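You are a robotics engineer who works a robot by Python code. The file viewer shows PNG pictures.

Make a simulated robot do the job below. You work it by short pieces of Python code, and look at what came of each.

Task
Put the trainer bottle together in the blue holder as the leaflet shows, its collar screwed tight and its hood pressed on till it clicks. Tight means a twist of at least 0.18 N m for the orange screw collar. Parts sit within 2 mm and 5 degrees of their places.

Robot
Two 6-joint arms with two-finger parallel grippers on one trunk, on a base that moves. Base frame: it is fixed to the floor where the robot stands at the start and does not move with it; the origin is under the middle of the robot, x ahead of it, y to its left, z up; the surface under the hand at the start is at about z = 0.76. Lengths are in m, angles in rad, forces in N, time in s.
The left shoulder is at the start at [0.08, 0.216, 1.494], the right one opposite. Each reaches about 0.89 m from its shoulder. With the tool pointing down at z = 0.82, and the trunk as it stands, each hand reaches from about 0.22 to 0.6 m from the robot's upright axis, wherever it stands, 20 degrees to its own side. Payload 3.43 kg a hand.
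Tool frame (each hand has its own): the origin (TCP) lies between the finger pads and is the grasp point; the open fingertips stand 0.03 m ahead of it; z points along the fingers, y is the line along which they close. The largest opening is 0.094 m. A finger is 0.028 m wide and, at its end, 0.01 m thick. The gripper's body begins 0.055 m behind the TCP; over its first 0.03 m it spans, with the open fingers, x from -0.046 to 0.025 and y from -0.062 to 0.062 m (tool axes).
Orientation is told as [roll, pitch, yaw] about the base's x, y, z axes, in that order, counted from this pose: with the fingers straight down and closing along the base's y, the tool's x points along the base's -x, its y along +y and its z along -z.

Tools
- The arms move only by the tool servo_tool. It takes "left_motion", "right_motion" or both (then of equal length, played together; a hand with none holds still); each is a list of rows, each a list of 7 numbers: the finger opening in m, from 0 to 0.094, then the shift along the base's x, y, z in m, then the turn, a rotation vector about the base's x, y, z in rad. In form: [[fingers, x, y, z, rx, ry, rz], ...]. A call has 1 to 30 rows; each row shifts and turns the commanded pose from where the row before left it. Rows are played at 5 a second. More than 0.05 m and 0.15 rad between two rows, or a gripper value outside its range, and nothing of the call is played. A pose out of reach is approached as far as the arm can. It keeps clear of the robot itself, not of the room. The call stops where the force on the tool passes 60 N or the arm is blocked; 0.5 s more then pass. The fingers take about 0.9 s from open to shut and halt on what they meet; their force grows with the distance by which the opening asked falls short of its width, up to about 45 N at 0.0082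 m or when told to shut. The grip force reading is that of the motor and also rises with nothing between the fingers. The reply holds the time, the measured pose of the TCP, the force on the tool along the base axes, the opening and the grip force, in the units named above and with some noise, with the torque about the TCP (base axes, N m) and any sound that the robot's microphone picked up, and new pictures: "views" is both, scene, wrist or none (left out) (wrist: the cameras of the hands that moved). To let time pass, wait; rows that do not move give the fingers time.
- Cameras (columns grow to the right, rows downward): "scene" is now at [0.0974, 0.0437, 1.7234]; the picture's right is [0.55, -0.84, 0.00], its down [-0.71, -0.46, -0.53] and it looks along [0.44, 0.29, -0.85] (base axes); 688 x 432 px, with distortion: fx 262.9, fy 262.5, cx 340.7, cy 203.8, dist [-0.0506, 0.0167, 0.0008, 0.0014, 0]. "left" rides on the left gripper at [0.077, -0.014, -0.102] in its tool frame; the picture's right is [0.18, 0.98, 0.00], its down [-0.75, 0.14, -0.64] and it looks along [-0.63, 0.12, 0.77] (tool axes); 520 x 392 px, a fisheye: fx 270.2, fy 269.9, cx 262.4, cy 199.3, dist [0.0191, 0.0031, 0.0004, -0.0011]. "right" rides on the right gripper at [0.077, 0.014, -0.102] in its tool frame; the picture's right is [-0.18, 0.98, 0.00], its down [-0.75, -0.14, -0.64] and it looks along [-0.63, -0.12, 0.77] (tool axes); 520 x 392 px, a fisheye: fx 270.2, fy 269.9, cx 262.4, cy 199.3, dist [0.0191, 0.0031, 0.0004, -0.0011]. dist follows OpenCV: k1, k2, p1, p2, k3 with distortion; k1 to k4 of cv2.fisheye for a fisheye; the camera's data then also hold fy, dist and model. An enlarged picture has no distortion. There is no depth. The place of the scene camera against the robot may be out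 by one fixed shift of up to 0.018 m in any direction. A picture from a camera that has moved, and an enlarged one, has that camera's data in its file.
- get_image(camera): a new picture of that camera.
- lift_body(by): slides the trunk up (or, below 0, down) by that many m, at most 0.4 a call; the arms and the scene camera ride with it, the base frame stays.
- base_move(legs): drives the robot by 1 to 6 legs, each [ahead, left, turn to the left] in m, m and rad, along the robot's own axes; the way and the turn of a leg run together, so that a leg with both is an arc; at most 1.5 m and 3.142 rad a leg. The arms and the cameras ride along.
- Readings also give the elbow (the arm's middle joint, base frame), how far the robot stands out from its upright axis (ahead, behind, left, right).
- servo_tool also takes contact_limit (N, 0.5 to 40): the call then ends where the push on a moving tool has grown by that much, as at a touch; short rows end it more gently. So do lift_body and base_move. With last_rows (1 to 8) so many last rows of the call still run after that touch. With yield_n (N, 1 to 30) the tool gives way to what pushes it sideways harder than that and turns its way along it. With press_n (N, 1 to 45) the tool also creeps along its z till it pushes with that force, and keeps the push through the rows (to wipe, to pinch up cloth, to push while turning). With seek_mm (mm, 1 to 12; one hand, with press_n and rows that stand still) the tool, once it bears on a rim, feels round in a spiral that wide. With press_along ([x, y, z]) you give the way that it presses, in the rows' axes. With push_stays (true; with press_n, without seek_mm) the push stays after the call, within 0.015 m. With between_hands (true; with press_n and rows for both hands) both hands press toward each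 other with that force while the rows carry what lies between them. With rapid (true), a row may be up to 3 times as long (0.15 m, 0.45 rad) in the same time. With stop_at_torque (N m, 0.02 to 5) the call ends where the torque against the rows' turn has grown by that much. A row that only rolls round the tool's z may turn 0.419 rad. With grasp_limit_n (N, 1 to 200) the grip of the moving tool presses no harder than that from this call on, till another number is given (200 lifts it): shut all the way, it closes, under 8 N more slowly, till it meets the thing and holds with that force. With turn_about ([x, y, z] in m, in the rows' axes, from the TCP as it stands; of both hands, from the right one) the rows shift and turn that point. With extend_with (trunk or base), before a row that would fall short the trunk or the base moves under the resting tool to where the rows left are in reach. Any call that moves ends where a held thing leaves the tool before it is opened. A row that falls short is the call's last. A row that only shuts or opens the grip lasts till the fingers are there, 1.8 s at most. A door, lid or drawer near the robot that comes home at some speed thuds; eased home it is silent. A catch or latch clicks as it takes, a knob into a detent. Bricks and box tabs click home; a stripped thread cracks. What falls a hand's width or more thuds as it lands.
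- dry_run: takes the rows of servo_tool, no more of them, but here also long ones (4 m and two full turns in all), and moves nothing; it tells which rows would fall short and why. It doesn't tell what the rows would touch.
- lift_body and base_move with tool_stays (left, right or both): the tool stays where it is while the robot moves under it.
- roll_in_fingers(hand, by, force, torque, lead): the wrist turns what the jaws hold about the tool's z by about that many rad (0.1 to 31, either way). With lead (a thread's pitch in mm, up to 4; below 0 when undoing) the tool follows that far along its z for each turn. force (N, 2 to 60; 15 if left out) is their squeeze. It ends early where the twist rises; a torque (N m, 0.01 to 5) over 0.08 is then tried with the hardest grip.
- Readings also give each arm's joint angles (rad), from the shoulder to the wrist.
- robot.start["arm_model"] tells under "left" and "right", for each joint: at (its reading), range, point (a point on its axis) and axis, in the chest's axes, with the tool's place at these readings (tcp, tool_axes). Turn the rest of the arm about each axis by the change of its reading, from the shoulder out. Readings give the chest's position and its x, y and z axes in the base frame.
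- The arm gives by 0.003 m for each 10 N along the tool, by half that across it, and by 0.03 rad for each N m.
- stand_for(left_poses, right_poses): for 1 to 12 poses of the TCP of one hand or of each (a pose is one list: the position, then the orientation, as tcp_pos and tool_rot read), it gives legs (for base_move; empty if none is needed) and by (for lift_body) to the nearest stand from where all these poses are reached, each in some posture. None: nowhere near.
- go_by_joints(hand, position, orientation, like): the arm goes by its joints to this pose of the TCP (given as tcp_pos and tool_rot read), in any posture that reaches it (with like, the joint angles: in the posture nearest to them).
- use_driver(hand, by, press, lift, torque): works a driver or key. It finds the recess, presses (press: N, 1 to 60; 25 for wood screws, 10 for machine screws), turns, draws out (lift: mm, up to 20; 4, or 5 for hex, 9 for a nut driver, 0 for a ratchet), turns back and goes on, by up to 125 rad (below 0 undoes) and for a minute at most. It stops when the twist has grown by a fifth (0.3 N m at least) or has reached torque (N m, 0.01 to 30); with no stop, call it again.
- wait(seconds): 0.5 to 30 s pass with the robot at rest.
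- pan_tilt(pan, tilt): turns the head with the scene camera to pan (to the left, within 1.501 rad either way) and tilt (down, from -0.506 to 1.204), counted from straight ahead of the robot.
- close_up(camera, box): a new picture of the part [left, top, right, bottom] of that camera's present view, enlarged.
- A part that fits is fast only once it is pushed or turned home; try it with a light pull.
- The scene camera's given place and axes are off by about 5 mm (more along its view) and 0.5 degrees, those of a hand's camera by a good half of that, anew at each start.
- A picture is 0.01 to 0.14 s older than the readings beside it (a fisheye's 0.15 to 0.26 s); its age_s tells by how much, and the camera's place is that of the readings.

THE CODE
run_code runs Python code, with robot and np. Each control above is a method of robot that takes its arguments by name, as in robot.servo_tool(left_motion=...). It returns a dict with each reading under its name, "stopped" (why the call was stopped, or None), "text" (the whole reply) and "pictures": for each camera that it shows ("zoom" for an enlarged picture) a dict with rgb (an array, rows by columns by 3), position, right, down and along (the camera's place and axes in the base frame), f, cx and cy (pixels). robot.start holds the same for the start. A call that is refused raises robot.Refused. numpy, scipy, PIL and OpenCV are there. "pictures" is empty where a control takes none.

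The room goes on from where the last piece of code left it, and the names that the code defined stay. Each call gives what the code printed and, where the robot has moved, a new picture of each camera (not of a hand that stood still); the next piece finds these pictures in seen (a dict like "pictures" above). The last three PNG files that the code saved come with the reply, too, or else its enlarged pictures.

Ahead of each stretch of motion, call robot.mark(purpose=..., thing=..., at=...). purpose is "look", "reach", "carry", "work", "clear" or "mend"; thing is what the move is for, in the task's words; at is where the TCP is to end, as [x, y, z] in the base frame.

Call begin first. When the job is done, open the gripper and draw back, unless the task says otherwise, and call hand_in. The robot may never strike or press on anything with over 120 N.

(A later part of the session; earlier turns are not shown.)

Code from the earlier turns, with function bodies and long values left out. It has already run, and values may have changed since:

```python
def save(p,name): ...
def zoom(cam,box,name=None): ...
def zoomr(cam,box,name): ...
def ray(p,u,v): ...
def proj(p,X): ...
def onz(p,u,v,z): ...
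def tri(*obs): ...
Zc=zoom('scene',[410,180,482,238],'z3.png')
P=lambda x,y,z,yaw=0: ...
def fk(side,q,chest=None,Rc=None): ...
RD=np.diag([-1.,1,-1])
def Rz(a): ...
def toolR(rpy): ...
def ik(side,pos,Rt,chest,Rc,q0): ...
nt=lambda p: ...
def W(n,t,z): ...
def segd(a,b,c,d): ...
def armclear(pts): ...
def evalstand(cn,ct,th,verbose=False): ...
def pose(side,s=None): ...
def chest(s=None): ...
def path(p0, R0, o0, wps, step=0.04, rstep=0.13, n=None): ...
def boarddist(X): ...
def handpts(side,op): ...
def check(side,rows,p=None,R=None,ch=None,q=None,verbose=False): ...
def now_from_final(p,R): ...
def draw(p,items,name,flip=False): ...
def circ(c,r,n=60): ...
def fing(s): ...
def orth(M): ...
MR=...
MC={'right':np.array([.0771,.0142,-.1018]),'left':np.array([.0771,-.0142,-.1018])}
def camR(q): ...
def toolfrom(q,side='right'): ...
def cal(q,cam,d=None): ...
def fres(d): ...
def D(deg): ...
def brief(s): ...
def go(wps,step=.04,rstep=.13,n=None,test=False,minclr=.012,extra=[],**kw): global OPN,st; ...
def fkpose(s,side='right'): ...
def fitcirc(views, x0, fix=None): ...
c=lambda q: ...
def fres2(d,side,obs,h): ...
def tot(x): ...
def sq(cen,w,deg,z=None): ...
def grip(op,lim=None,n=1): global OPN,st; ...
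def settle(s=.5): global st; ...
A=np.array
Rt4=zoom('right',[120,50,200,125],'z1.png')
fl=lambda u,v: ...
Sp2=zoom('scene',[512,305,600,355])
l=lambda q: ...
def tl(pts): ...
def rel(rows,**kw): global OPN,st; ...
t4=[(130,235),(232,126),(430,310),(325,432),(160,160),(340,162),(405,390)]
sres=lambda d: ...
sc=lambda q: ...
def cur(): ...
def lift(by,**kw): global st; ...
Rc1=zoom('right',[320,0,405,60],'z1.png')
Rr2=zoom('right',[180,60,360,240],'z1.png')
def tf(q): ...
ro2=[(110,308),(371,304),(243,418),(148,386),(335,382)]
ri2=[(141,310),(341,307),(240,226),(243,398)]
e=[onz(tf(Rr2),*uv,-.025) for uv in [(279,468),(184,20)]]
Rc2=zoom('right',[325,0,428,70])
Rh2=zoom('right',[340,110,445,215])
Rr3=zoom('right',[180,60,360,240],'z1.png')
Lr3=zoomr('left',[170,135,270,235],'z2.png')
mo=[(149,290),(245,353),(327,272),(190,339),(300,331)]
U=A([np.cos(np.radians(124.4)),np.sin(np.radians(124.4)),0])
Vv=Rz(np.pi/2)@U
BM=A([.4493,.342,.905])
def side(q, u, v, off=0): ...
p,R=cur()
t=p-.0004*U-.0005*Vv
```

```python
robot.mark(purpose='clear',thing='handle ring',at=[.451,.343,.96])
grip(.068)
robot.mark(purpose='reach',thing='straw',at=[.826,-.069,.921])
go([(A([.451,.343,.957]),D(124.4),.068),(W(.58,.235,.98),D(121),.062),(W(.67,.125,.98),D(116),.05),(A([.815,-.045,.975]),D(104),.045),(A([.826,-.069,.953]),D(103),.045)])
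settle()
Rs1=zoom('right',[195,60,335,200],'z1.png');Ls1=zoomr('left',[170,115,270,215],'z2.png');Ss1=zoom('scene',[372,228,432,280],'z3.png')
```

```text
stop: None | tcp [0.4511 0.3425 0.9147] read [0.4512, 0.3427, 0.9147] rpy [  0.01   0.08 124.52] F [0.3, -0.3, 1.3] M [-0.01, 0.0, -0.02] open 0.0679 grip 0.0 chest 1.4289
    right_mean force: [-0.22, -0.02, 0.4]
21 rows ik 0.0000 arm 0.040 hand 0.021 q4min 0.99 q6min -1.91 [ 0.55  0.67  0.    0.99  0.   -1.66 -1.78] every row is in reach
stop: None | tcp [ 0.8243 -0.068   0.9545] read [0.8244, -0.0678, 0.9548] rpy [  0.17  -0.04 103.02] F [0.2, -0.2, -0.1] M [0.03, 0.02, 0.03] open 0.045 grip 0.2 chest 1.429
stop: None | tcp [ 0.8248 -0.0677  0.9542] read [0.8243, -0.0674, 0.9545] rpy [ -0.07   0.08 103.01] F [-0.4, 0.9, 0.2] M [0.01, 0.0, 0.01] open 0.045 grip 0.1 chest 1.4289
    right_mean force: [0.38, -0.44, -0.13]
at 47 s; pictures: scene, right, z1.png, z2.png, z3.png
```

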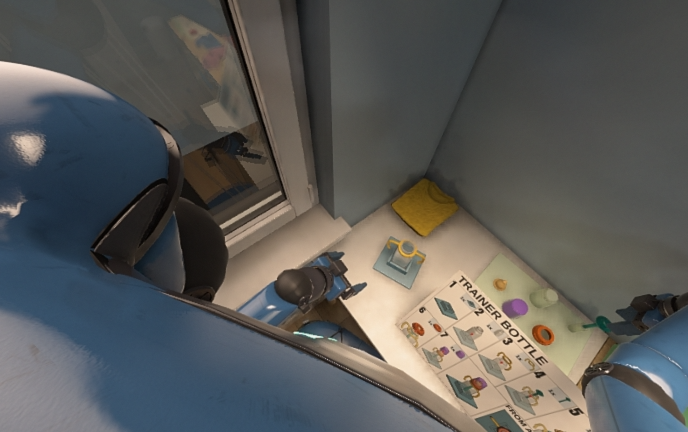

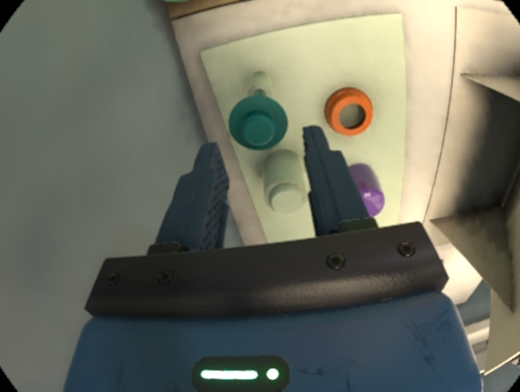

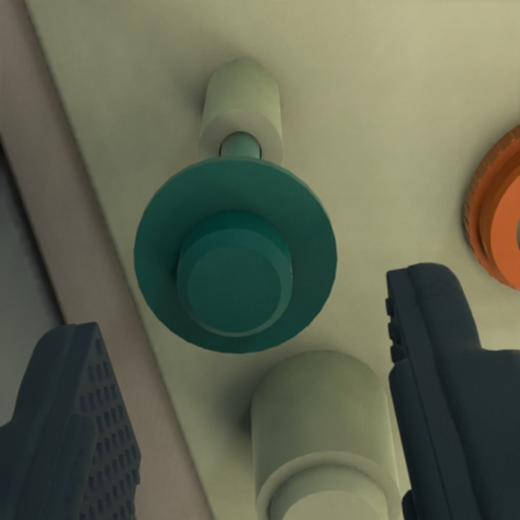

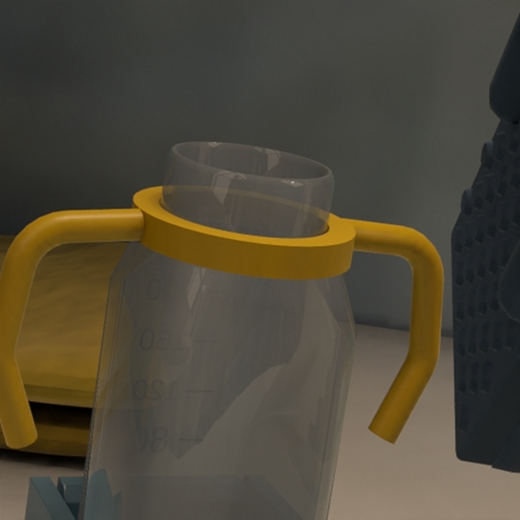

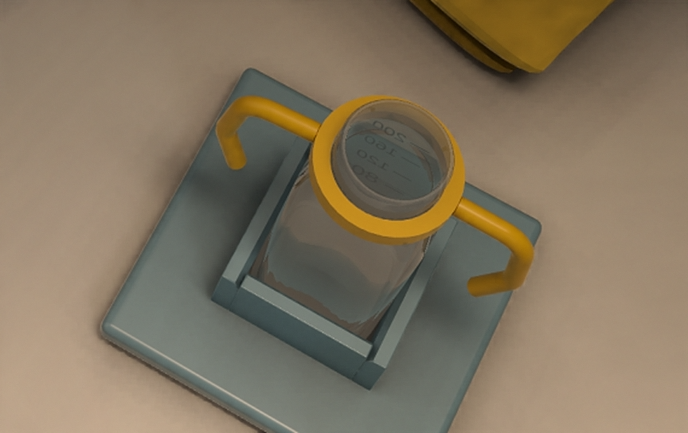

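```python
def ang(q,a_,b_,z):
    e=onz(q,*a_,z)-onz(q,*b_,z); return round(float(np.degrees(np.arctan2(e[1],e[0]))),2)
print('handles',ang(sc(Ss1),(250,104),(518,238),.887),'holder',ang(sc(Ss1),(222,276),(385,367),.803))
dk=[(134,258),(338,255),(236,353),(163,324),(308,322)]
kn=[(186,290),(234,245),(282,289),(234,333)]
ds_=[(514,170),(631,221),(590,250),(553,136)]
print('disc',fitcirc([(c(Rs1),dk),(sc(Sp2),ds_)],(.82,-.07,.89,.02)))
for z in (.886,.889,.892): print(fitcirc([(c(Rs1),dk)],(.82,-.07,.89,.02),{2:z}))
print('knob',tri((c(Rs1),234,289),(sc(Sp2),597,192),(sc(Zc),522,104)))
for z in (.896,.899,.902): print(fitcirc([(c(Rs1),kn)],(.82,-.07,.89,.02),{2:z}))
print('sleeve',tri((c(Rs1),241,150),(sc(Sp2),438,211)),fitcirc([(c(Rs1),[(208,85),(222,65),(245,58),(268,68),(278,85)])],(.82,-.07,.89,.01),{2:.766}))
print(toolfrom(Rs1)[0],cur()[0])
Rc3=zoom('right',[315,78,385,145],'z1.png');save(Rc2,'z2.png');save(Rh2,'z3.png')
```

```text
handles 126.27 holder 124.6
disc (array([ 0.8295, -0.0704,  0.887 ,  0.0201]), 0.48)
(array([ 0.8293, -0.0706,  0.886 ,  0.0204]), 0.2)
(array([ 0.8293, -0.072 ,  0.889 ,  0.02  ]), 0.2)
(array([ 0.8293, -0.0733,  0.892 ,  0.0197]), 0.19)
knob (array([ 0.8292, -0.0705,  0.8973]), [0.0002, 0.0009, 0.001])
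(array([ 0.8293, -0.0694,  0.896 ,  0.0092]), 0.07)
(array([ 0.8293, -0.0708,  0.899 ,  0.009 ]), 0.07)
(array([ 0.8293, -0.0723,  0.902 ,  0.0089]), 0.06)
sleeve (array([ 0.8293, -0.0706,  0.8193]), [0.0008, 0.0008]) (array([ 0.8286, -0.0697,  0.766 ,  0.0112]), 0.04)
[ 0.8254 -0.068   0.9539] [ 0.8248 -0.0677  0.9542]
at 47 s; pictures: z1.png, z2.png, z3.png
```

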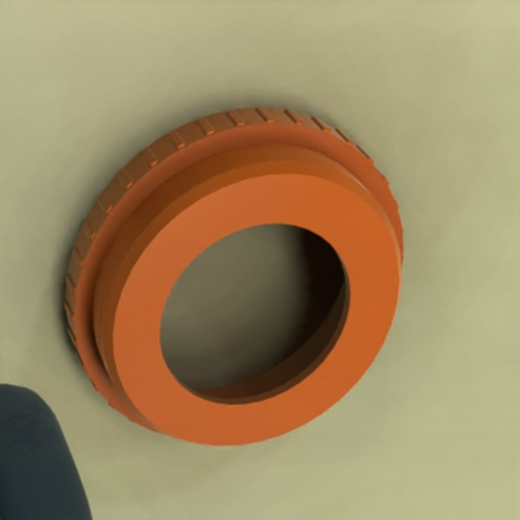

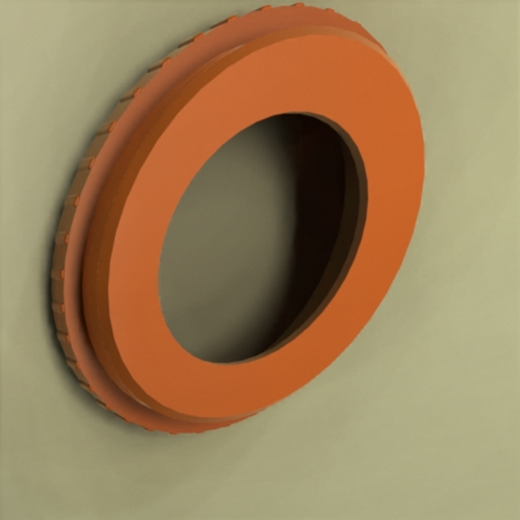

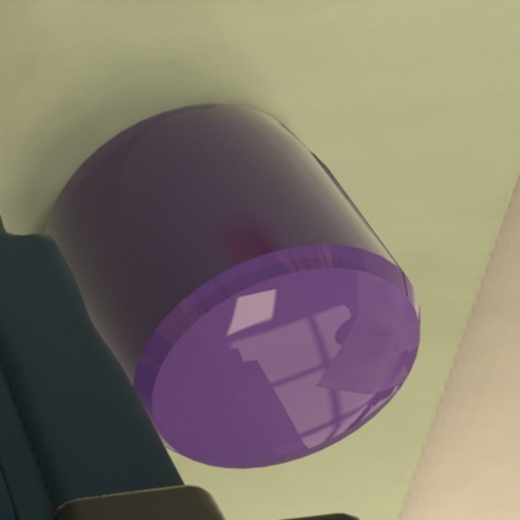

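```python
p,R=cur()
go([(p+[.0039,-.0024,-.018],D(103),.04),(p+[.0039,-.0024,-.0364],D(103),.036)],step=.012)
grip(0,18); settle()
Rs2=zoom('right',[190,85,340,235],'z1.png')
```

```text
4 rows ik 0.0000 arm 0.063 hand 0.209 q4min 0.84 q6min -1.64 [ 0.56  0.69  0.    0.84 -0.   -1.53 -1.79] every row is in reach
stop: None | tcp [ 0.8285 -0.0713  0.918 ] read [0.8288, -0.0709, 0.918] rpy [ -0.     0.06 103.03] F [-0.1, 0.1, -0.8] M [0.04, -0.01, -0.01] open 0.0381 grip 0.0 chest 1.429
stop: None | tcp [ 0.8285 -0.0709  0.9178] read [0.8288, -0.0705, 0.9177] rpy [  0.01   0.06 103.03] F [0.5, -0.6, -0.3] M [-0.01, 0.04, 0.03] open 0.0206 grip 11.2 chest 1.429
    right_mean force: [-0.16, 0.11, 0.06]
stop: None | tcp [ 0.8286 -0.0709  0.9178] read [0.8288, -0.0705, 0.9177] rpy [  0.08   0.09 103.06] F [0.6, -0.2, 0.8] M [-0.01, 0.0, -0.01] open 0.0203 grip 15.9 chest 1.429
    right_mean force: [-0.32, 0.33, 0.78]
at 50 s; pictures: scene, right, z1.png
```

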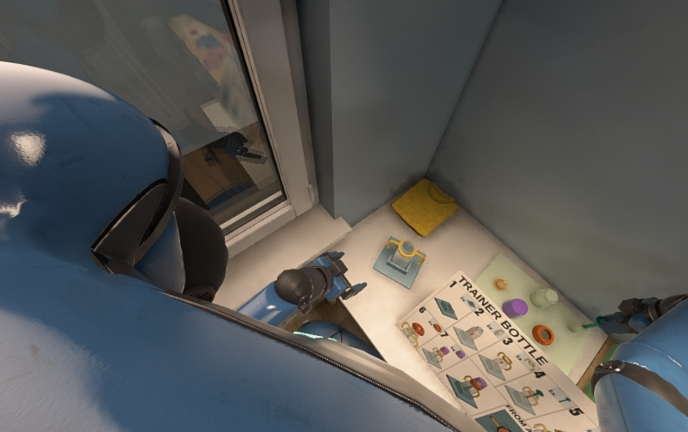

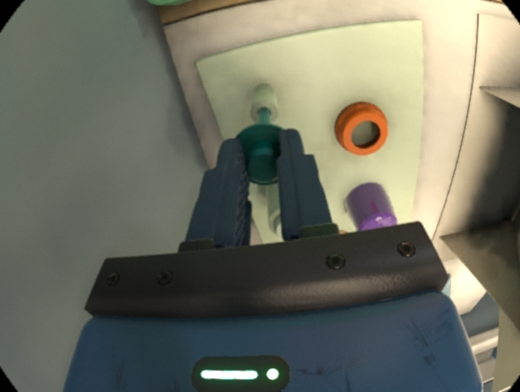

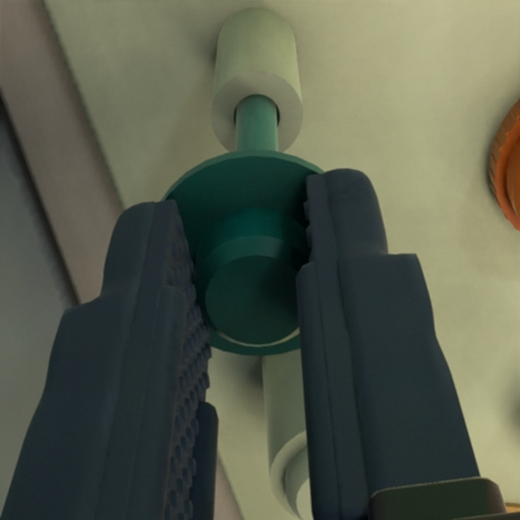

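```python
Rc4=zoom('right',[325,92,398,165])
robot.mark(purpose='carry',thing='straw',at=[.45,.342,.94])
lift(.075)
wp=[(A([.80,-.03,1.03]),D(106),0),(W(.68,.13,1.062),D(116),0),(W(.585,.232,1.07),D(121),0),(A([.4502,.3422,1.07]),D(124.4),0)]
go(wp,test=True)
Ss2=zoom('scene',[555,295,635,350],'z1.png')
```

```text
stop: None | tcp [ 0.8288 -0.0713  0.9924] read [0.8282, -0.0714, 0.9926] rpy [  0.01   0.1  103.02] F [-0.1, 0.1, -0.6] M [-0.01, 0.02, 0.0] open 0.0203 grip 16.5 chest 1.5033
20 rows ik 0.0000 arm 0.109 hand 0.113 q4min 0.95 q6min -2.00 [-0.56  0.35  0.    1.65 -0.   -2.   -1.04] every row is in reach
at 52 s; pictures: scene, right, left, z1.png
```

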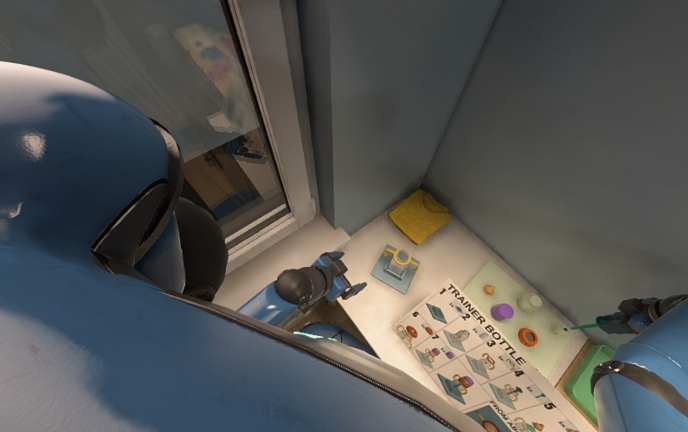

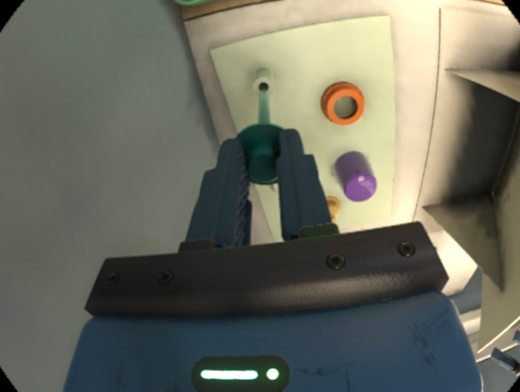

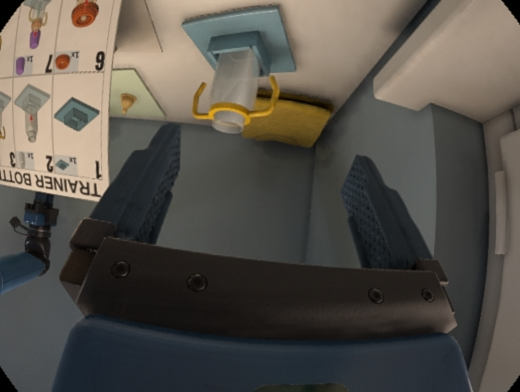

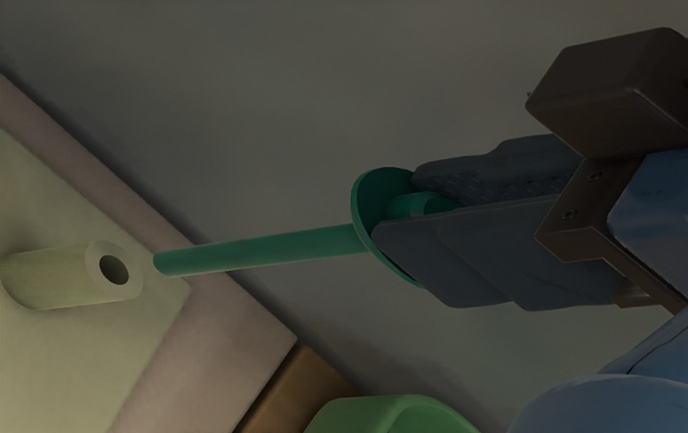

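```python
o,d=ray(sc(Ss2),163,263); t=(A([.8293,-.0704])-o[:2])@d[:2]/(d[:2]@d[:2]); tip=o+t*d; print('tip',tip)
assert tip[2]>.838
wp=[(A([.80,-.03,1.03]),D(106),0),(W(.68,.13,1.06),D(116),0),(W(.585,.232,1.068),D(121),0),(A([.4502,.3428,1.068]),D(124.4),0)]
go(wp)
go([(A([.4502,.3428,.948]),D(124.4),0)],step=.022)
settle()
Rs3=zoom('right',[190,85,340,235],'z1.png');Ls3=zoomr('left',[190,90,270,170],'z2.png')
```

```text
tip [ 0.8295 -0.0698  0.8453]
20 rows ik 0.0000 arm 0.109 hand 0.113 q4min 0.95 q6min -2.00 [-0.56  0.35  0.    1.64 -0.   -2.   -1.04] every row is in reach
stop: None | tcp [0.4497 0.344  1.0687] read [0.4499, 0.3446, 1.0687] rpy [  0.12   0.22 124.31] F [0.0, -0.9, -0.2] M [0.01, -0.02, 0.02] open 0.0203 grip 16.6 chest 1.5033
7 rows ik 0.0000 arm 0.101 hand 0.025 q4min 1.33 q6min -1.96 [-0.56  0.31  0.    1.33  0.   -1.64 -1.04] every row is in reach
stop: None | tcp [0.4513 0.3429 0.9472] read [0.4508, 0.3432, 0.9472] rpy [ -0.23   0.01 124.26] F [-0.1, -0.7, -0.4] M [-0.04, 0.02, 0.01] open 0.0203 grip 16.0 chest 1.5033
stop: None | tcp [0.451  0.3427 0.9474] read [0.4506, 0.343, 0.9474] rpy [ -0.22   0.02 124.26] F [-0.4, -0.3, 0.0] M [0.0, 0.0, -0.02] open 0.0203 grip 16.0 chest 1.5033
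    right_mean force: [0.13, 0.26, -0.23]
at 58 s; pictures: scene, right, z1.png, z2.png
```

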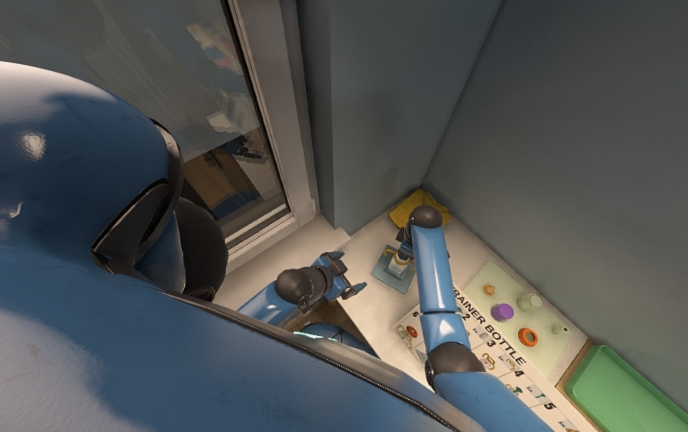

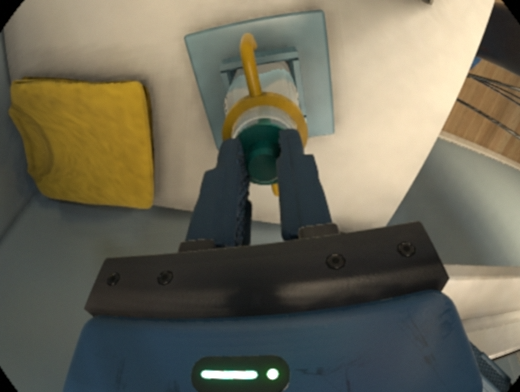

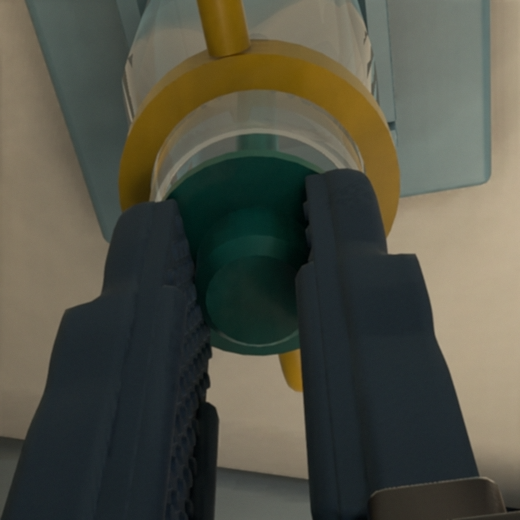

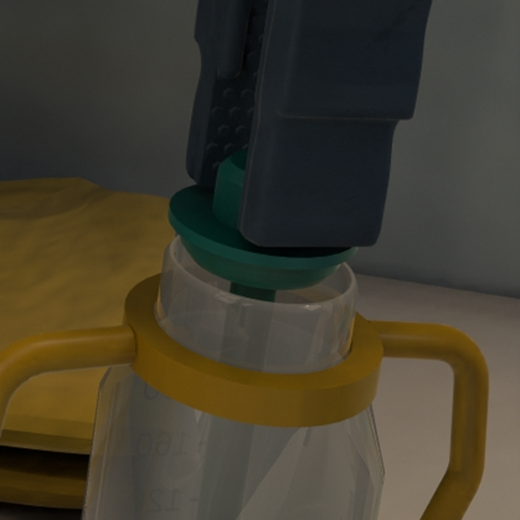

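```python
print('disc',side(Ls3,169,208),side(Ls3,359,243),'mouth',side(Ls3,165,255),side(Ls3,357,287),'tube',side(Ls3,253,296))
print('disc',fitcirc([(tf(Rs3),[(168,199),(200,169),(250,156),(300,163),(255,355),(215,349),(295,349)])],(0,0,-.032,.02),{2:-.032}))
print('mouth',fitcirc([(tf(Rs3),[(152,200),(175,163),(215,138),(260,129),(310,139),(345,165)])],(0,0,-.04,.02),{2:-.042}),fitcirc([(tf(Rs3),[(152,200),(175,163),(215,138),(260,129),(310,139),(345,165)])],(0,0,-.04,.02),{2:-.042,3:.0208}))
print('ring',fitcirc([(tf(Rs3),[(119,190),(400,190),(128,140),(388,130),(393,235)])],(0,0,-.04,.02),{2:-.056}))
```

```text
disc [0.0249 0.9174] [-0.0209  0.9096] mouth [0.0243 0.9068] [-0.0222  0.8993] tube [0.0026 0.8974]
disc (array([ 0.0021,  0.0003, -0.032 ,  0.0205]), 0.21)
mouth (array([ 0.0023,  0.0004, -0.042 ,  0.0211]), 0.07) (array([ 0.0019,  0.0004, -0.042 ,  0.0208]), 0.11)
ring (array([ 0.0021,  0.0008, -0.056 ,  0.0284]), 0.2)
at 58 s; pictures: none, as the robot has not moved
```

```python
d=-.0005*U+.0003*Vv
rel([[0,d[0],d[1],-.002,0,0,0]]+[[0,0,0,-.0015,0,0,0]]*7,contact_limit=3)
settle()
Rs4=zoom('right',[190,85,340,235],'z1.png');Ls4=zoomr('left',[190,90,270,170],'z2.png')
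```

```text
stop: stopped in row 7 (right hand): the force on the tool changed by as much as was asked; the commanded pose now lies on the row's line, as far along as the tool got | tcp [0.4502 0.3421 0.9402] read [0.4501, 0.3416, 0.9404] rpy [ -0.17   0.01 124.23] F [-0.6, -0.2, 0.6] M [-0.01, 0.03, -0.02] open 0.0203 grip 16.3 chest 1.5033
    stopped in row 7 (right hand): the force on the tool changed by as much as was asked; the commanded pose now lies on the row's line, as far along as the tool got
stop: None | tcp [0.4501 0.3421 0.9402] read [0.45, 0.3416, 0.9404] rpy [ -0.18   0.01 124.23] F [-0.4, -0.2, 0.8] M [-0.01, -0.01, -0.03] open 0.0203 grip 15.7 chest 1.5033
    right_mean force: [0.01, 0.19, 1.02]
at 61 s; pictures: scene, right, z1.png, z2.png
```

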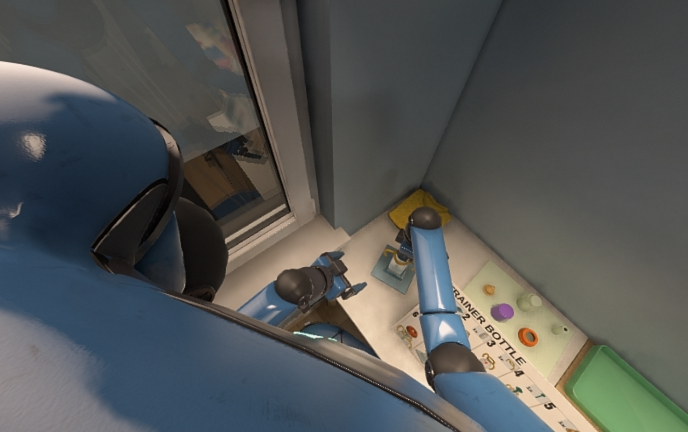

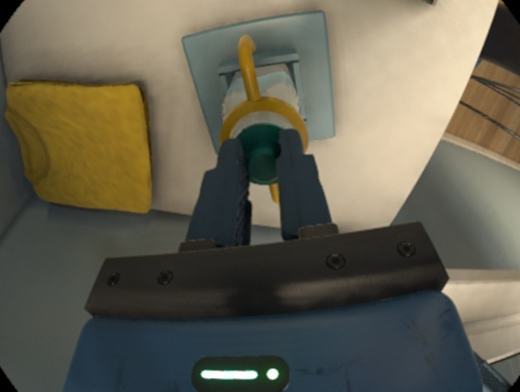

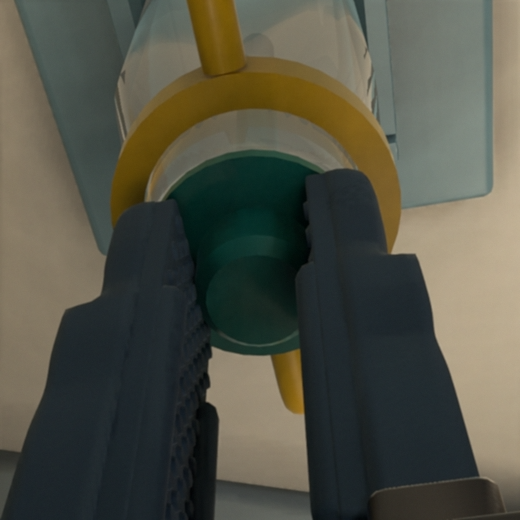

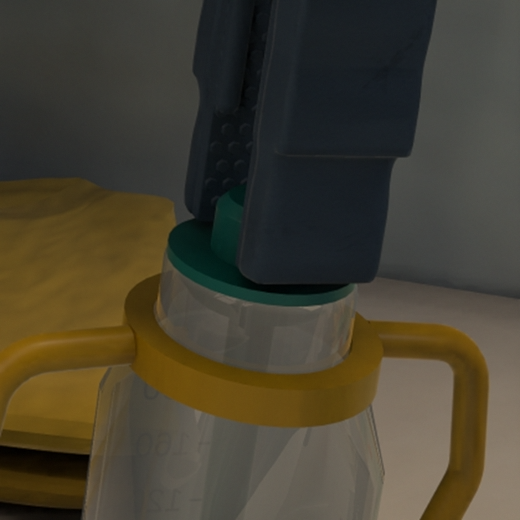

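```python
def probe(p,yaw,zc):
    c_,Rc=chest(); c_=np.r_[c_[:2],zc]; q,e=ik('right',A(p),D(yaw),c_,Rc,[0,.6,0,.7,0,-1.3,-1.5]); H=handpts('right',.07)
    print(p,zc,'err %.4f q4 %.2f arm %.3f hand %.3f'%(e,q[3],armclear(fk('right',q,c_,Rc)[0]),(boarddist(A(p)+H[:,:3]@D(yaw).T)-H[:,3]).min()))
for zc in (1.44,1.448,1.455): probe([.7137,.1325,.8005],112,zc)
for zc in (1.475,1.483,1.49): probe([.727,-.0436,.7995],105,zc)
for zc in (1.495,1.505): probe([.696,.055,.815],112,zc)
robot.mark(purpose='clear',thing='straw',at=[.45,.342,.97])
grip(.036)
robot.mark(purpose='reach',thing='teat',at=[.7137,.1325,.8005])
go([(A([.4502,.3422,.968]),D(124.3),.04),(W(.58,.235,.98),D(121),.046),(W(.67,.125,.965),D(116),.048),(A([.7137,.1325,.905]),D(112),.048)])
lift(-.055); settle()
Rt5=zoom('right',[205,65,315,175],'z1.png');Lt5=zoomr('left',[180,115,270,205],'z2.png');St5=zoom('scene',[382,232,422,267],'z3.png')
```

```text
[0.7137, 0.1325, 0.8005] 1.44 err 0.0000 q4 0.67 arm 0.012 hand 0.159
[0.7137, 0.1325, 0.8005] 1.448 err 0.0000 q4 0.59 arm 0.022 hand 0.159
[0.7137, 0.1325, 0.8005] 1.455 err 0.0000 q4 0.51 arm 0.032 hand 0.159
[0.727, -0.0436, 0.7995] 1.475 err 0.0000 q4 0.64 arm 0.016 hand 0.133
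[0.727, -0.0436, 0.7995] 1.483 err 0.0000 q4 0.56 arm 0.025 hand 0.133
[0.727, -0.0436, 0.7995] 1.49 err 0.0000 q4 0.46 arm 0.036 hand 0.133
[0.696, 0.055, 0.815] 1.495 err 0.0000 q4 0.72 arm 0.022 hand 0.123
[0.696, 0.055, 0.815] 1.505 err 0.0000 q4 0.62 arm 0.032 hand 0.123
stop: None | tcp [0.4502 0.3423 0.9399] read [0.4502, 0.3418, 0.9401] rpy [ -0.17   0.07 124.23] F [-1.5, 0.3, 0.0] M [0.0, 0.01, -0.02] open 0.0366 grip 0.1 chest 1.5033
    right_mean force: [-0.03, -0.13, 0.46]
13 rows ik 0.0000 arm 0.074 hand 0.033 q4min 0.93 q6min -1.71 [ 0.14  0.47  0.    0.93  0.   -1.41 -1.53] every row is in reach
stop: None | tcp [0.7131 0.1299 0.9069] read [0.7134, 0.13, 0.9074] rpy [  0.13  -0.49 112.29] F [-0.4, 0.2, 0.3] M [0.01, 0.0, 0.01] open 0.0484 grip 0.1 chest 1.5033
stop: None | tcp [0.7133 0.1301 0.8519] read [0.7132, 0.1298, 0.8517] rpy [  0.11  -0.38 112.27] F [0.5, 0.4, 0.5] M [0.01, -0.01, 0.03] open 0.0484 grip 0.1 chest 1.4499
stop: None | tcp [0.7136 0.1303 0.8517] read [0.7135, 0.13, 0.8515] rpy [  0.11  -0.38 112.27] F [-0.2, 0.7, 0.0] M [-0.04, -0.02, -0.01] open 0.0484 grip 0.0 chest 1.4498
    right_mean force: [0.26, 0.22, -0.1]
at 66 s; pictures: scene, right, left, z1.png, z2.png, z3.png
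```

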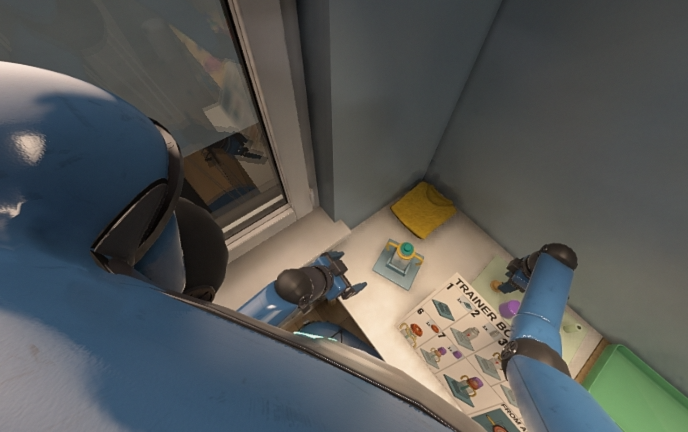

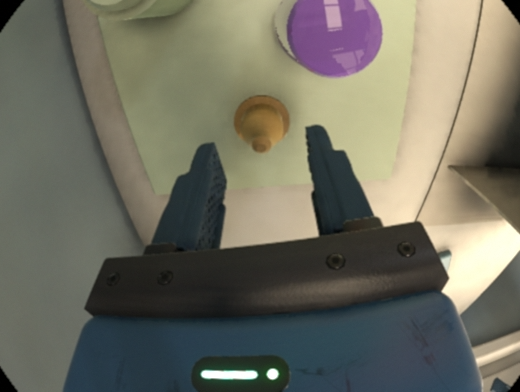

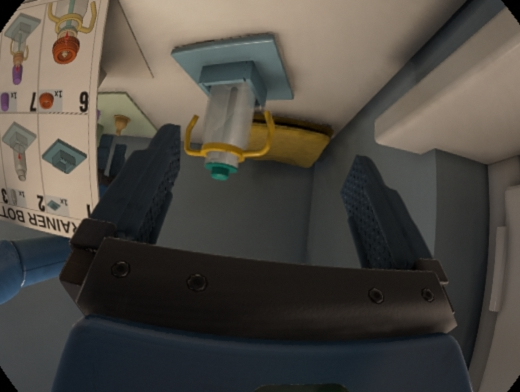

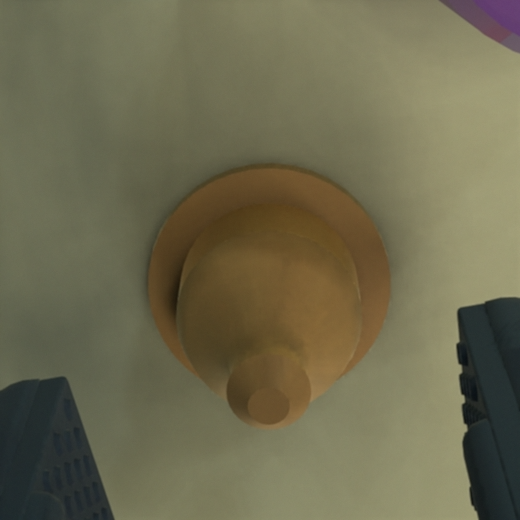

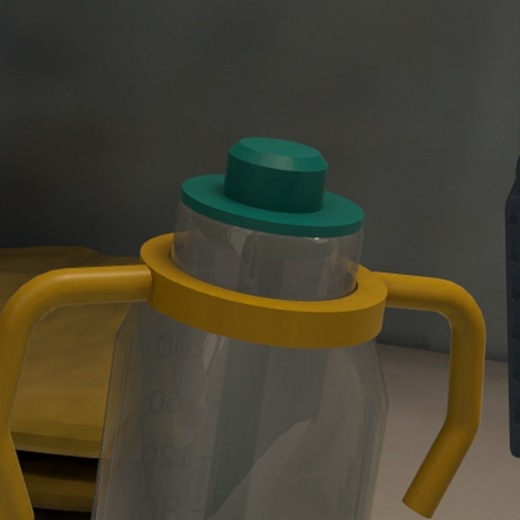

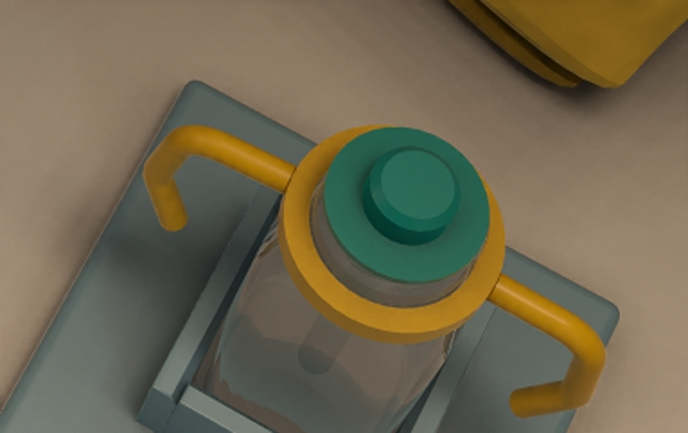

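```python
t5=[(148,283),(391,283),(270,167),(183,203),(355,202),(172,354),(368,351)]
print(fitcirc([(c(Rt5),t5),(c(Rt4),t4)],(.71,.13,.77,.02)))
for z in (.767,.769,.771): print(fitcirc([(c(Rt5),t5)],(.71,.13,.77,.02),{2:z}),fitcirc([(c(Rt5),[(186,260),(215,222),(270,203),(320,217),(350,255)])],(.71,.13,.77,.02),{2:z}))
print(tri((c(Rt5),269,406),(c(Rt4),176,386)),toolfrom(Rt5)[0],cur()[0])
print('handles',ang(sc(St5),(286,181),(497,290),.887),ang(sc(St5),(190,137),(590,348),.887),ang(sc(St5),(174,219),(522,404),.835))
Rh3=zoom('right',[265,0,390,90],'z1.png');a=zoomr('left',[0,190,110,320],'z2.png');Lt=zoomr('left',[95,100,145,150],'z3.png')
```

```text
(array([0.714 , 0.1322, 0.7713, 0.0205]), 0.31)
(array([0.7136, 0.1346, 0.767 , 0.021 ]), 0.08) (array([0.7136, 0.1343, 0.767 , 0.0151]), 0.11)
(array([0.7138, 0.1337, 0.769 , 0.0208]), 0.08) (array([0.7138, 0.1335, 0.769 , 0.015 ]), 0.1)
(array([0.714 , 0.1329, 0.771 , 0.0206]), 0.08) (array([0.714 , 0.1326, 0.771 , 0.0148]), 0.1)
(array([0.7141, 0.1324, 0.8098]), [0.0004, 0.0004]) [0.7136 0.1306 0.8519] [0.7136 0.1303 0.8517]
handles 125.57 125.04 125.25
at 66 s; pictures: z1.png, z2.png, z3.png
```

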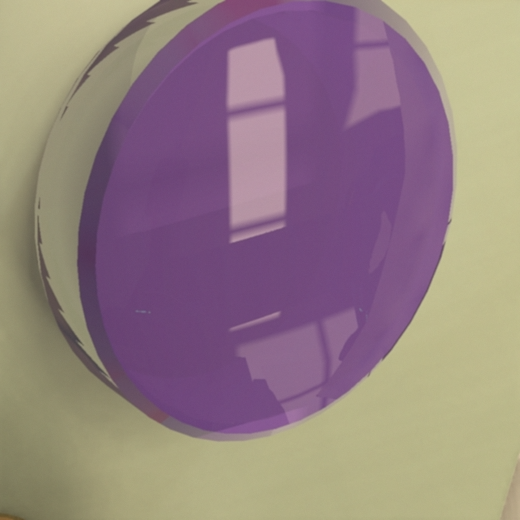

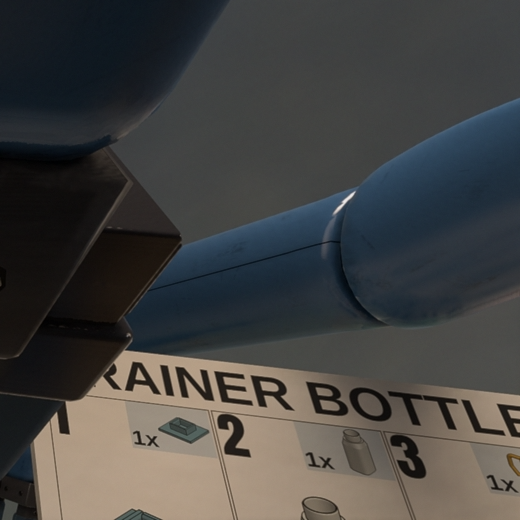

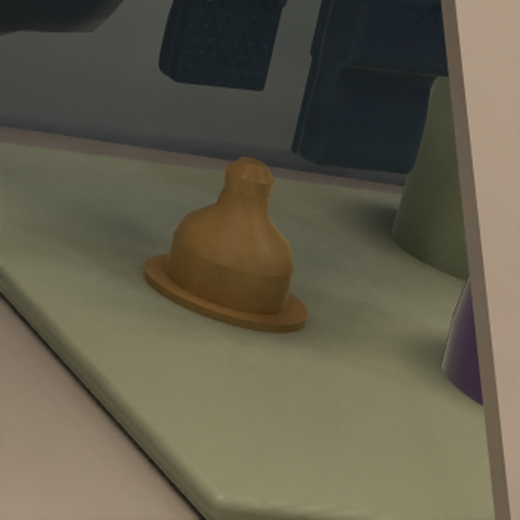

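```python
p,R=cur()
go([(p+[.0003,.0026,-.025],D(112),.048),(p+[.0003,.0026,-.0498],D(112),.045)],step=.014)
grip(0,14); settle()
Rt6=zoom('right',[190,85,340,235],'z1.png');Lt6=zoomr('left',[95,100,145,150],'z2.png')
```

```text
5 rows ik 0.0000 arm 0.020 hand 0.156 q4min 0.56 q6min -1.38 [ 0.14  0.59  0.    0.56  0.   -1.15 -1.52] every row is in reach
stop: None | tcp [0.7131 0.1331 0.8029] read [0.7135, 0.1333, 0.8033] rpy [ -0.22   0.   111.81] F [0.3, 0.5, -0.1] M [0.0, 0.02, -0.02] open 0.0453 grip 0.1 chest 1.4498
stop: None | tcp [0.7133 0.1336 0.8027] read [0.714, 0.1335, 0.8035] rpy [ -0.18  -0.01 111.85] F [-0.3, 0.2, 0.0] M [-0.01, 0.04, -0.02] open 0.0292 grip 12.5 chest 1.4498
    right_mean force: [0.25, 0.12, 0.23]
stop: None | tcp [0.713  0.1335 0.8025] read [0.7138, 0.1334, 0.8033] rpy [ -0.13  -0.01 111.85] F [0.1, -1.2, -0.2] M [0.02, 0.0, 0.0] open 0.0292 grip 12.7 chest 1.4498
    right_mean force: [0.01, -0.19, -0.21]
at 70 s; pictures: scene, right, z1.png, z2.png
```

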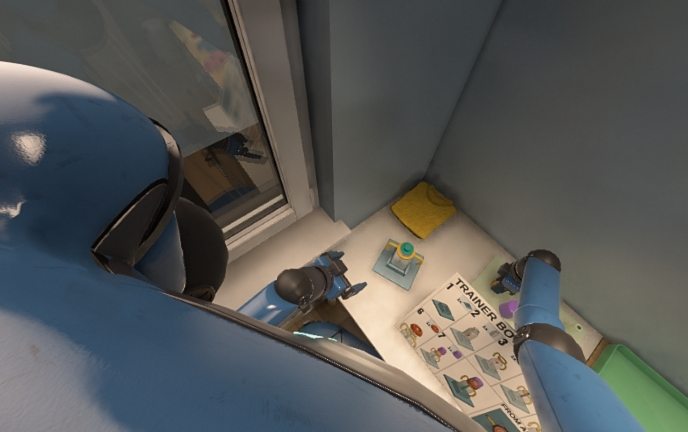

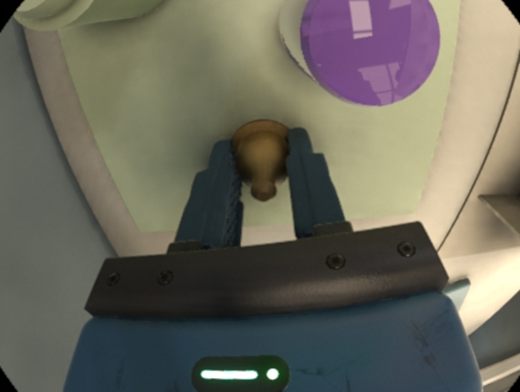

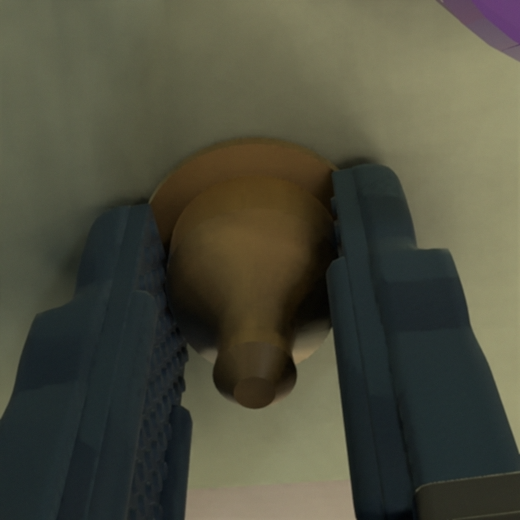

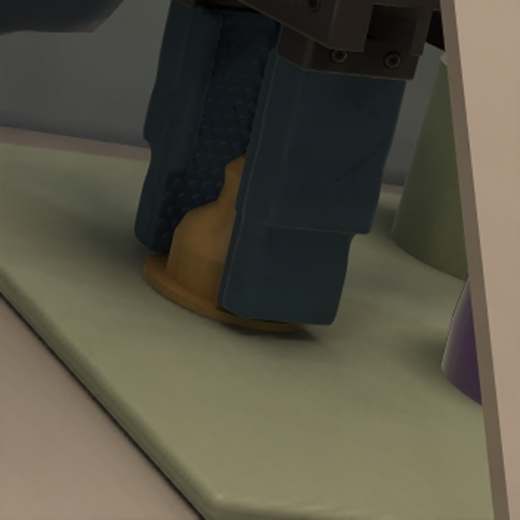

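```python
Rh5=zoom('right',[270,0,450,120])
robot.mark(purpose='carry',thing='teat',at=[.449,.343,.944])
lift(.037)
go([(A([.708,.145,.90]),D(113),0),(W(.67,.13,.96),D(117),0),(W(.58,.232,.975),D(122),0),(A([.4492,.3432,.964]),D(124.4),0)])
settle()
Rt7=zoom('right',[190,85,340,235],'z1.png');Lt7=zoomr('left',[185,110,270,195],'z2.png')
```

```text
stop: None | tcp [0.7131 0.133  0.8388] read [0.714, 0.1337, 0.8385] rpy [ -0.08  -0.03 111.83] F [0.3, -0.2, -0.5] M [0.01, 0.02, 0.02] open 0.0292 grip 12.2 chest 1.4865
14 rows ik 0.0000 arm 0.054 hand 0.035 q4min 0.77 q6min -1.74 [-0.57  0.31  0.    1.43 -0.   -1.74 -1.04] every row is in reach
stop: None | tcp [0.4491 0.3438 0.9659] read [0.4494, 0.3447, 0.966] rpy [  0.14   0.09 124.42] F [0.4, -0.2, -0.6] M [0.0, -0.01, -0.02] open 0.0292 grip 13.0 chest 1.4865
stop: None | tcp [0.4493 0.3436 0.9669] read [0.4497, 0.3446, 0.9663] rpy [  0.13  -0.01 124.4 ] F [0.0, 0.6, -0.2] M [-0.02, -0.04, -0.01] open 0.0292 grip 12.1 chest 1.4855
    right_mean force: [0.16, 0.22, -0.08]
at 75 s; pictures: scene, right, left, z1.png, z2.png
```

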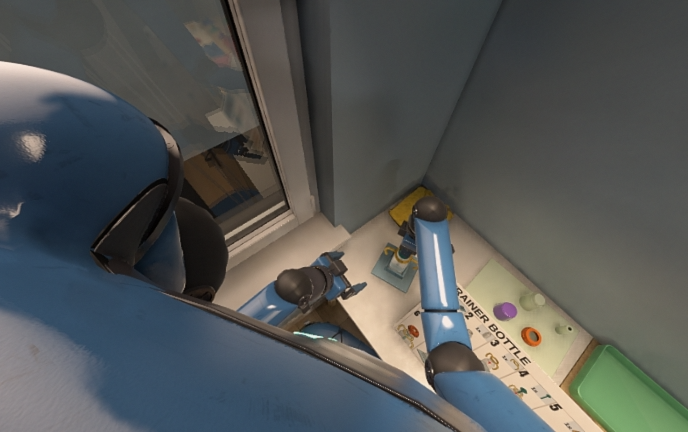

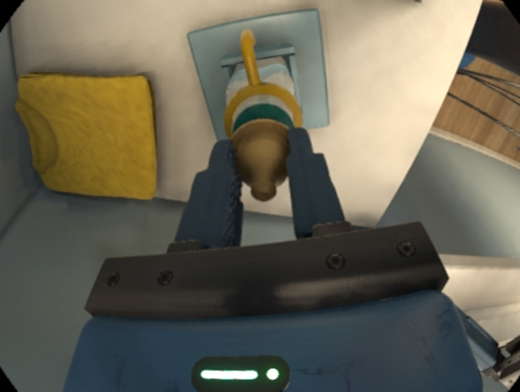

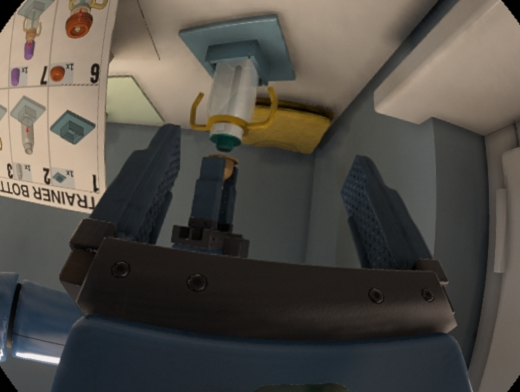

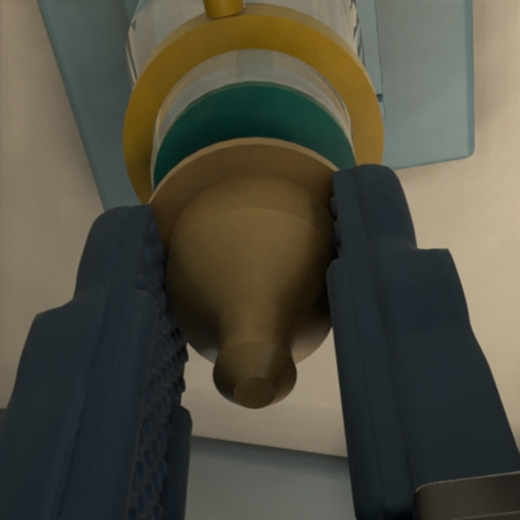

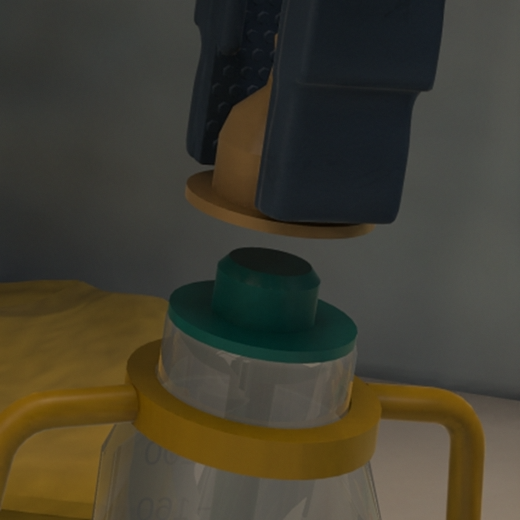

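```python
print('teat',side(Lt7,186,186),side(Lt7,377,218),'disc',side(Lt7,169,299),side(Lt7,358,333))
print('teat',fitcirc([(tf(Rt7),[(151,204),(180,170),(215,151),(255,145),(300,153),(330,170)])],(0,0,-.032,.02),{2:-.0335,3:.0206}))
print('disc',fitcirc([(tf(Rt7),[(153,178),(168,133),(205,97),(255,85),(305,99),(340,131),(355,163)])],(0,0,-.032,.02),{2:-.058}))
```

```text
teat [0.022  0.9361] [-0.0244  0.9305] disc [0.0223 0.9108] [-0.0243  0.9036]
teat (array([ 0.0008, -0.0001, -0.0335,  0.0206]), 0.04)
disc (array([-0.0003,  0.0001, -0.058 ,  0.0204]), 0.15)
at 75 s; pictures: none, as the robot has not moved
```

```python
d=-.0003*U+.0002*Vv
rel([[0,d[0],d[1],-.004,0,0,0]]+[[0,0,0,-.004,0,0,0]]+[[0,0,0,-.003,0,0,0]]*3+[[0,0,0,-.0015,0,0,0]]*7,contact_limit=3)
settle()
Rt8=zoom('right',[190,85,340,235],'z1.png');Lt8=zoomr('left',[185,110,270,195],'z2.png')
```

```text
stop: stopped in row 11 (right hand): the force on the tool changed by as much as was asked; the commanded pose now lies on the row's line, as far along as the tool got | tcp [0.4499 0.3428 0.9429] read [0.4507, 0.3431, 0.9429] rpy [  0.1   -0.02 124.41] F [-0.2, 0.0, 2.0] M [0.02, 0.02, 0.03] open 0.0292 grip 11.9 chest 1.4855
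    stopped in row 11 (right hand): the force on the tool changed by as much as was asked; the commanded pose now lies on the row's line, as far along as the tool got
stop: None | tcp [0.4499 0.3427 0.9429] read [0.4507, 0.343, 0.9429] rpy [  0.11  -0.02 124.41] F [0.7, -0.5, 1.3] M [0.0, -0.06, 0.02] open 0.0292 grip 11.8 chest 1.4855
    right_mean force: [0.36, -0.02, 0.97]
at 78 s; pictures: scene, right, z1.png, z2.png
```

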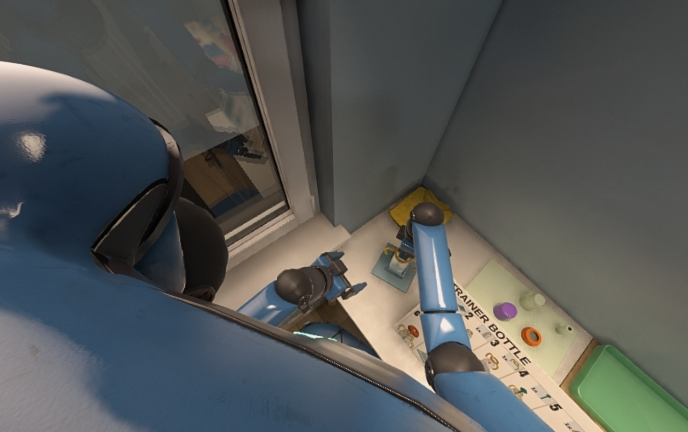

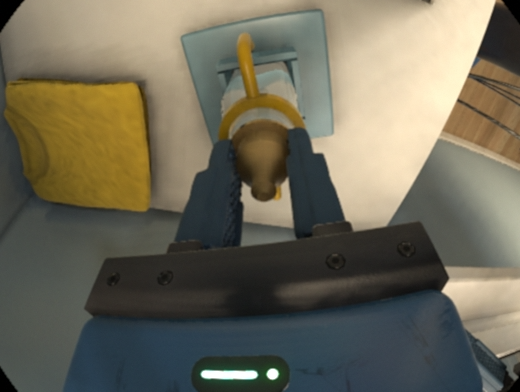

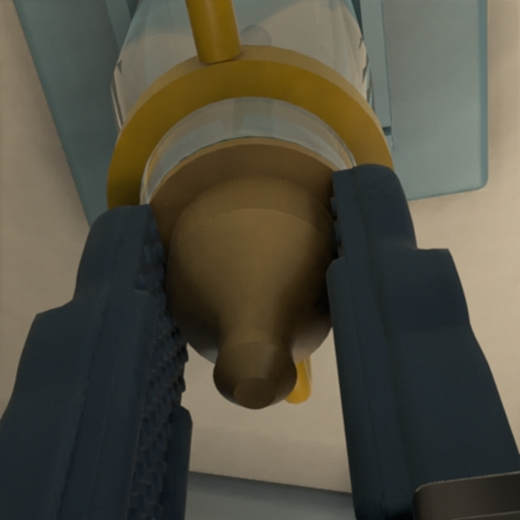

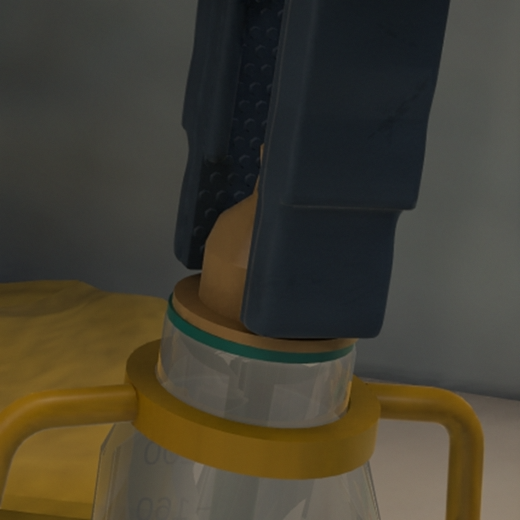

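```python
hv=[(c(Rc3),[(160,335),(278,223),(350,290),(232,404)]),(c(Rc2),[(159,285),(300,112),(367,195),(225,364)]),(c(Rc1),[(155,270),(288,103),(367,195),(232,364)]),(sc(Sp2),[(122,248),(147,223),(199,280),(174,305)])]
col,e=fitcirc(hv,(.727,-.044,.79,.015));print(col,e)
robot.mark(purpose='clear',thing='teat',at=[.45,.343,.995])
grip(.046)
robot.mark(purpose='reach',thing='orange screw collar',at=[float(col[0]),float(col[1]),.8])
go([(A([.45,.3428,.995]),D(124.4),.05),(W(.58,.235,1.0),D(121),.06),(W(.675,.12,.98),D(116),.07),(A([col[0],col[1]+.02,.91]),D(106),.074),(A([col[0],col[1],.838]),D(105),.074)])
settle()
Rc5=zoom('right',[195,60,325,190],'z1.png');Lc5=zoomr('left',[185,110,270,195],'z2.png');Sc5=zoom('scene',[382,235,422,270],'z3.png')
```

```text
[ 0.7271 -0.0434  0.7905  0.0155] 0.66
stop: None | tcp [0.45   0.3428 0.9426] read [0.4508, 0.3431, 0.9426] rpy [  0.11  -0.02 124.41] F [0.3, 0.0, -0.1] M [-0.02, 0.02, -0.05] open 0.0458 grip 0.1 chest 1.4855
    right_mean force: [-0.1, -0.25, 0.28]
21 rows ik 0.0000 arm 0.026 hand 0.037 q4min 0.86 q6min -1.84 [ 0.5   0.42  0.    0.86  0.   -1.28 -1.76] every row is in reach
stop: None | tcp [ 0.7267 -0.0433  0.8385] read [0.7272, -0.0431, 0.8388] rpy [  0.12   0.02 105.18] F [-0.4, 0.9, 0.2] M [0.0, 0.01, -0.01] open 0.0727 grip 0.0 chest 1.4854
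stop: None | tcp [ 0.7263 -0.0431  0.8387] read [0.7268, -0.0429, 0.839] rpy [  0.11   0.04 105.17] F [0.6, 0.1, -0.6] M [0.0, -0.02, 0.02] open 0.0727 grip 0.2 chest 1.4854
    right_mean force: [0.06, -0.13, -0.11]
at 84 s; pictures: scene, right, z1.png, z2.png, z3.png
```

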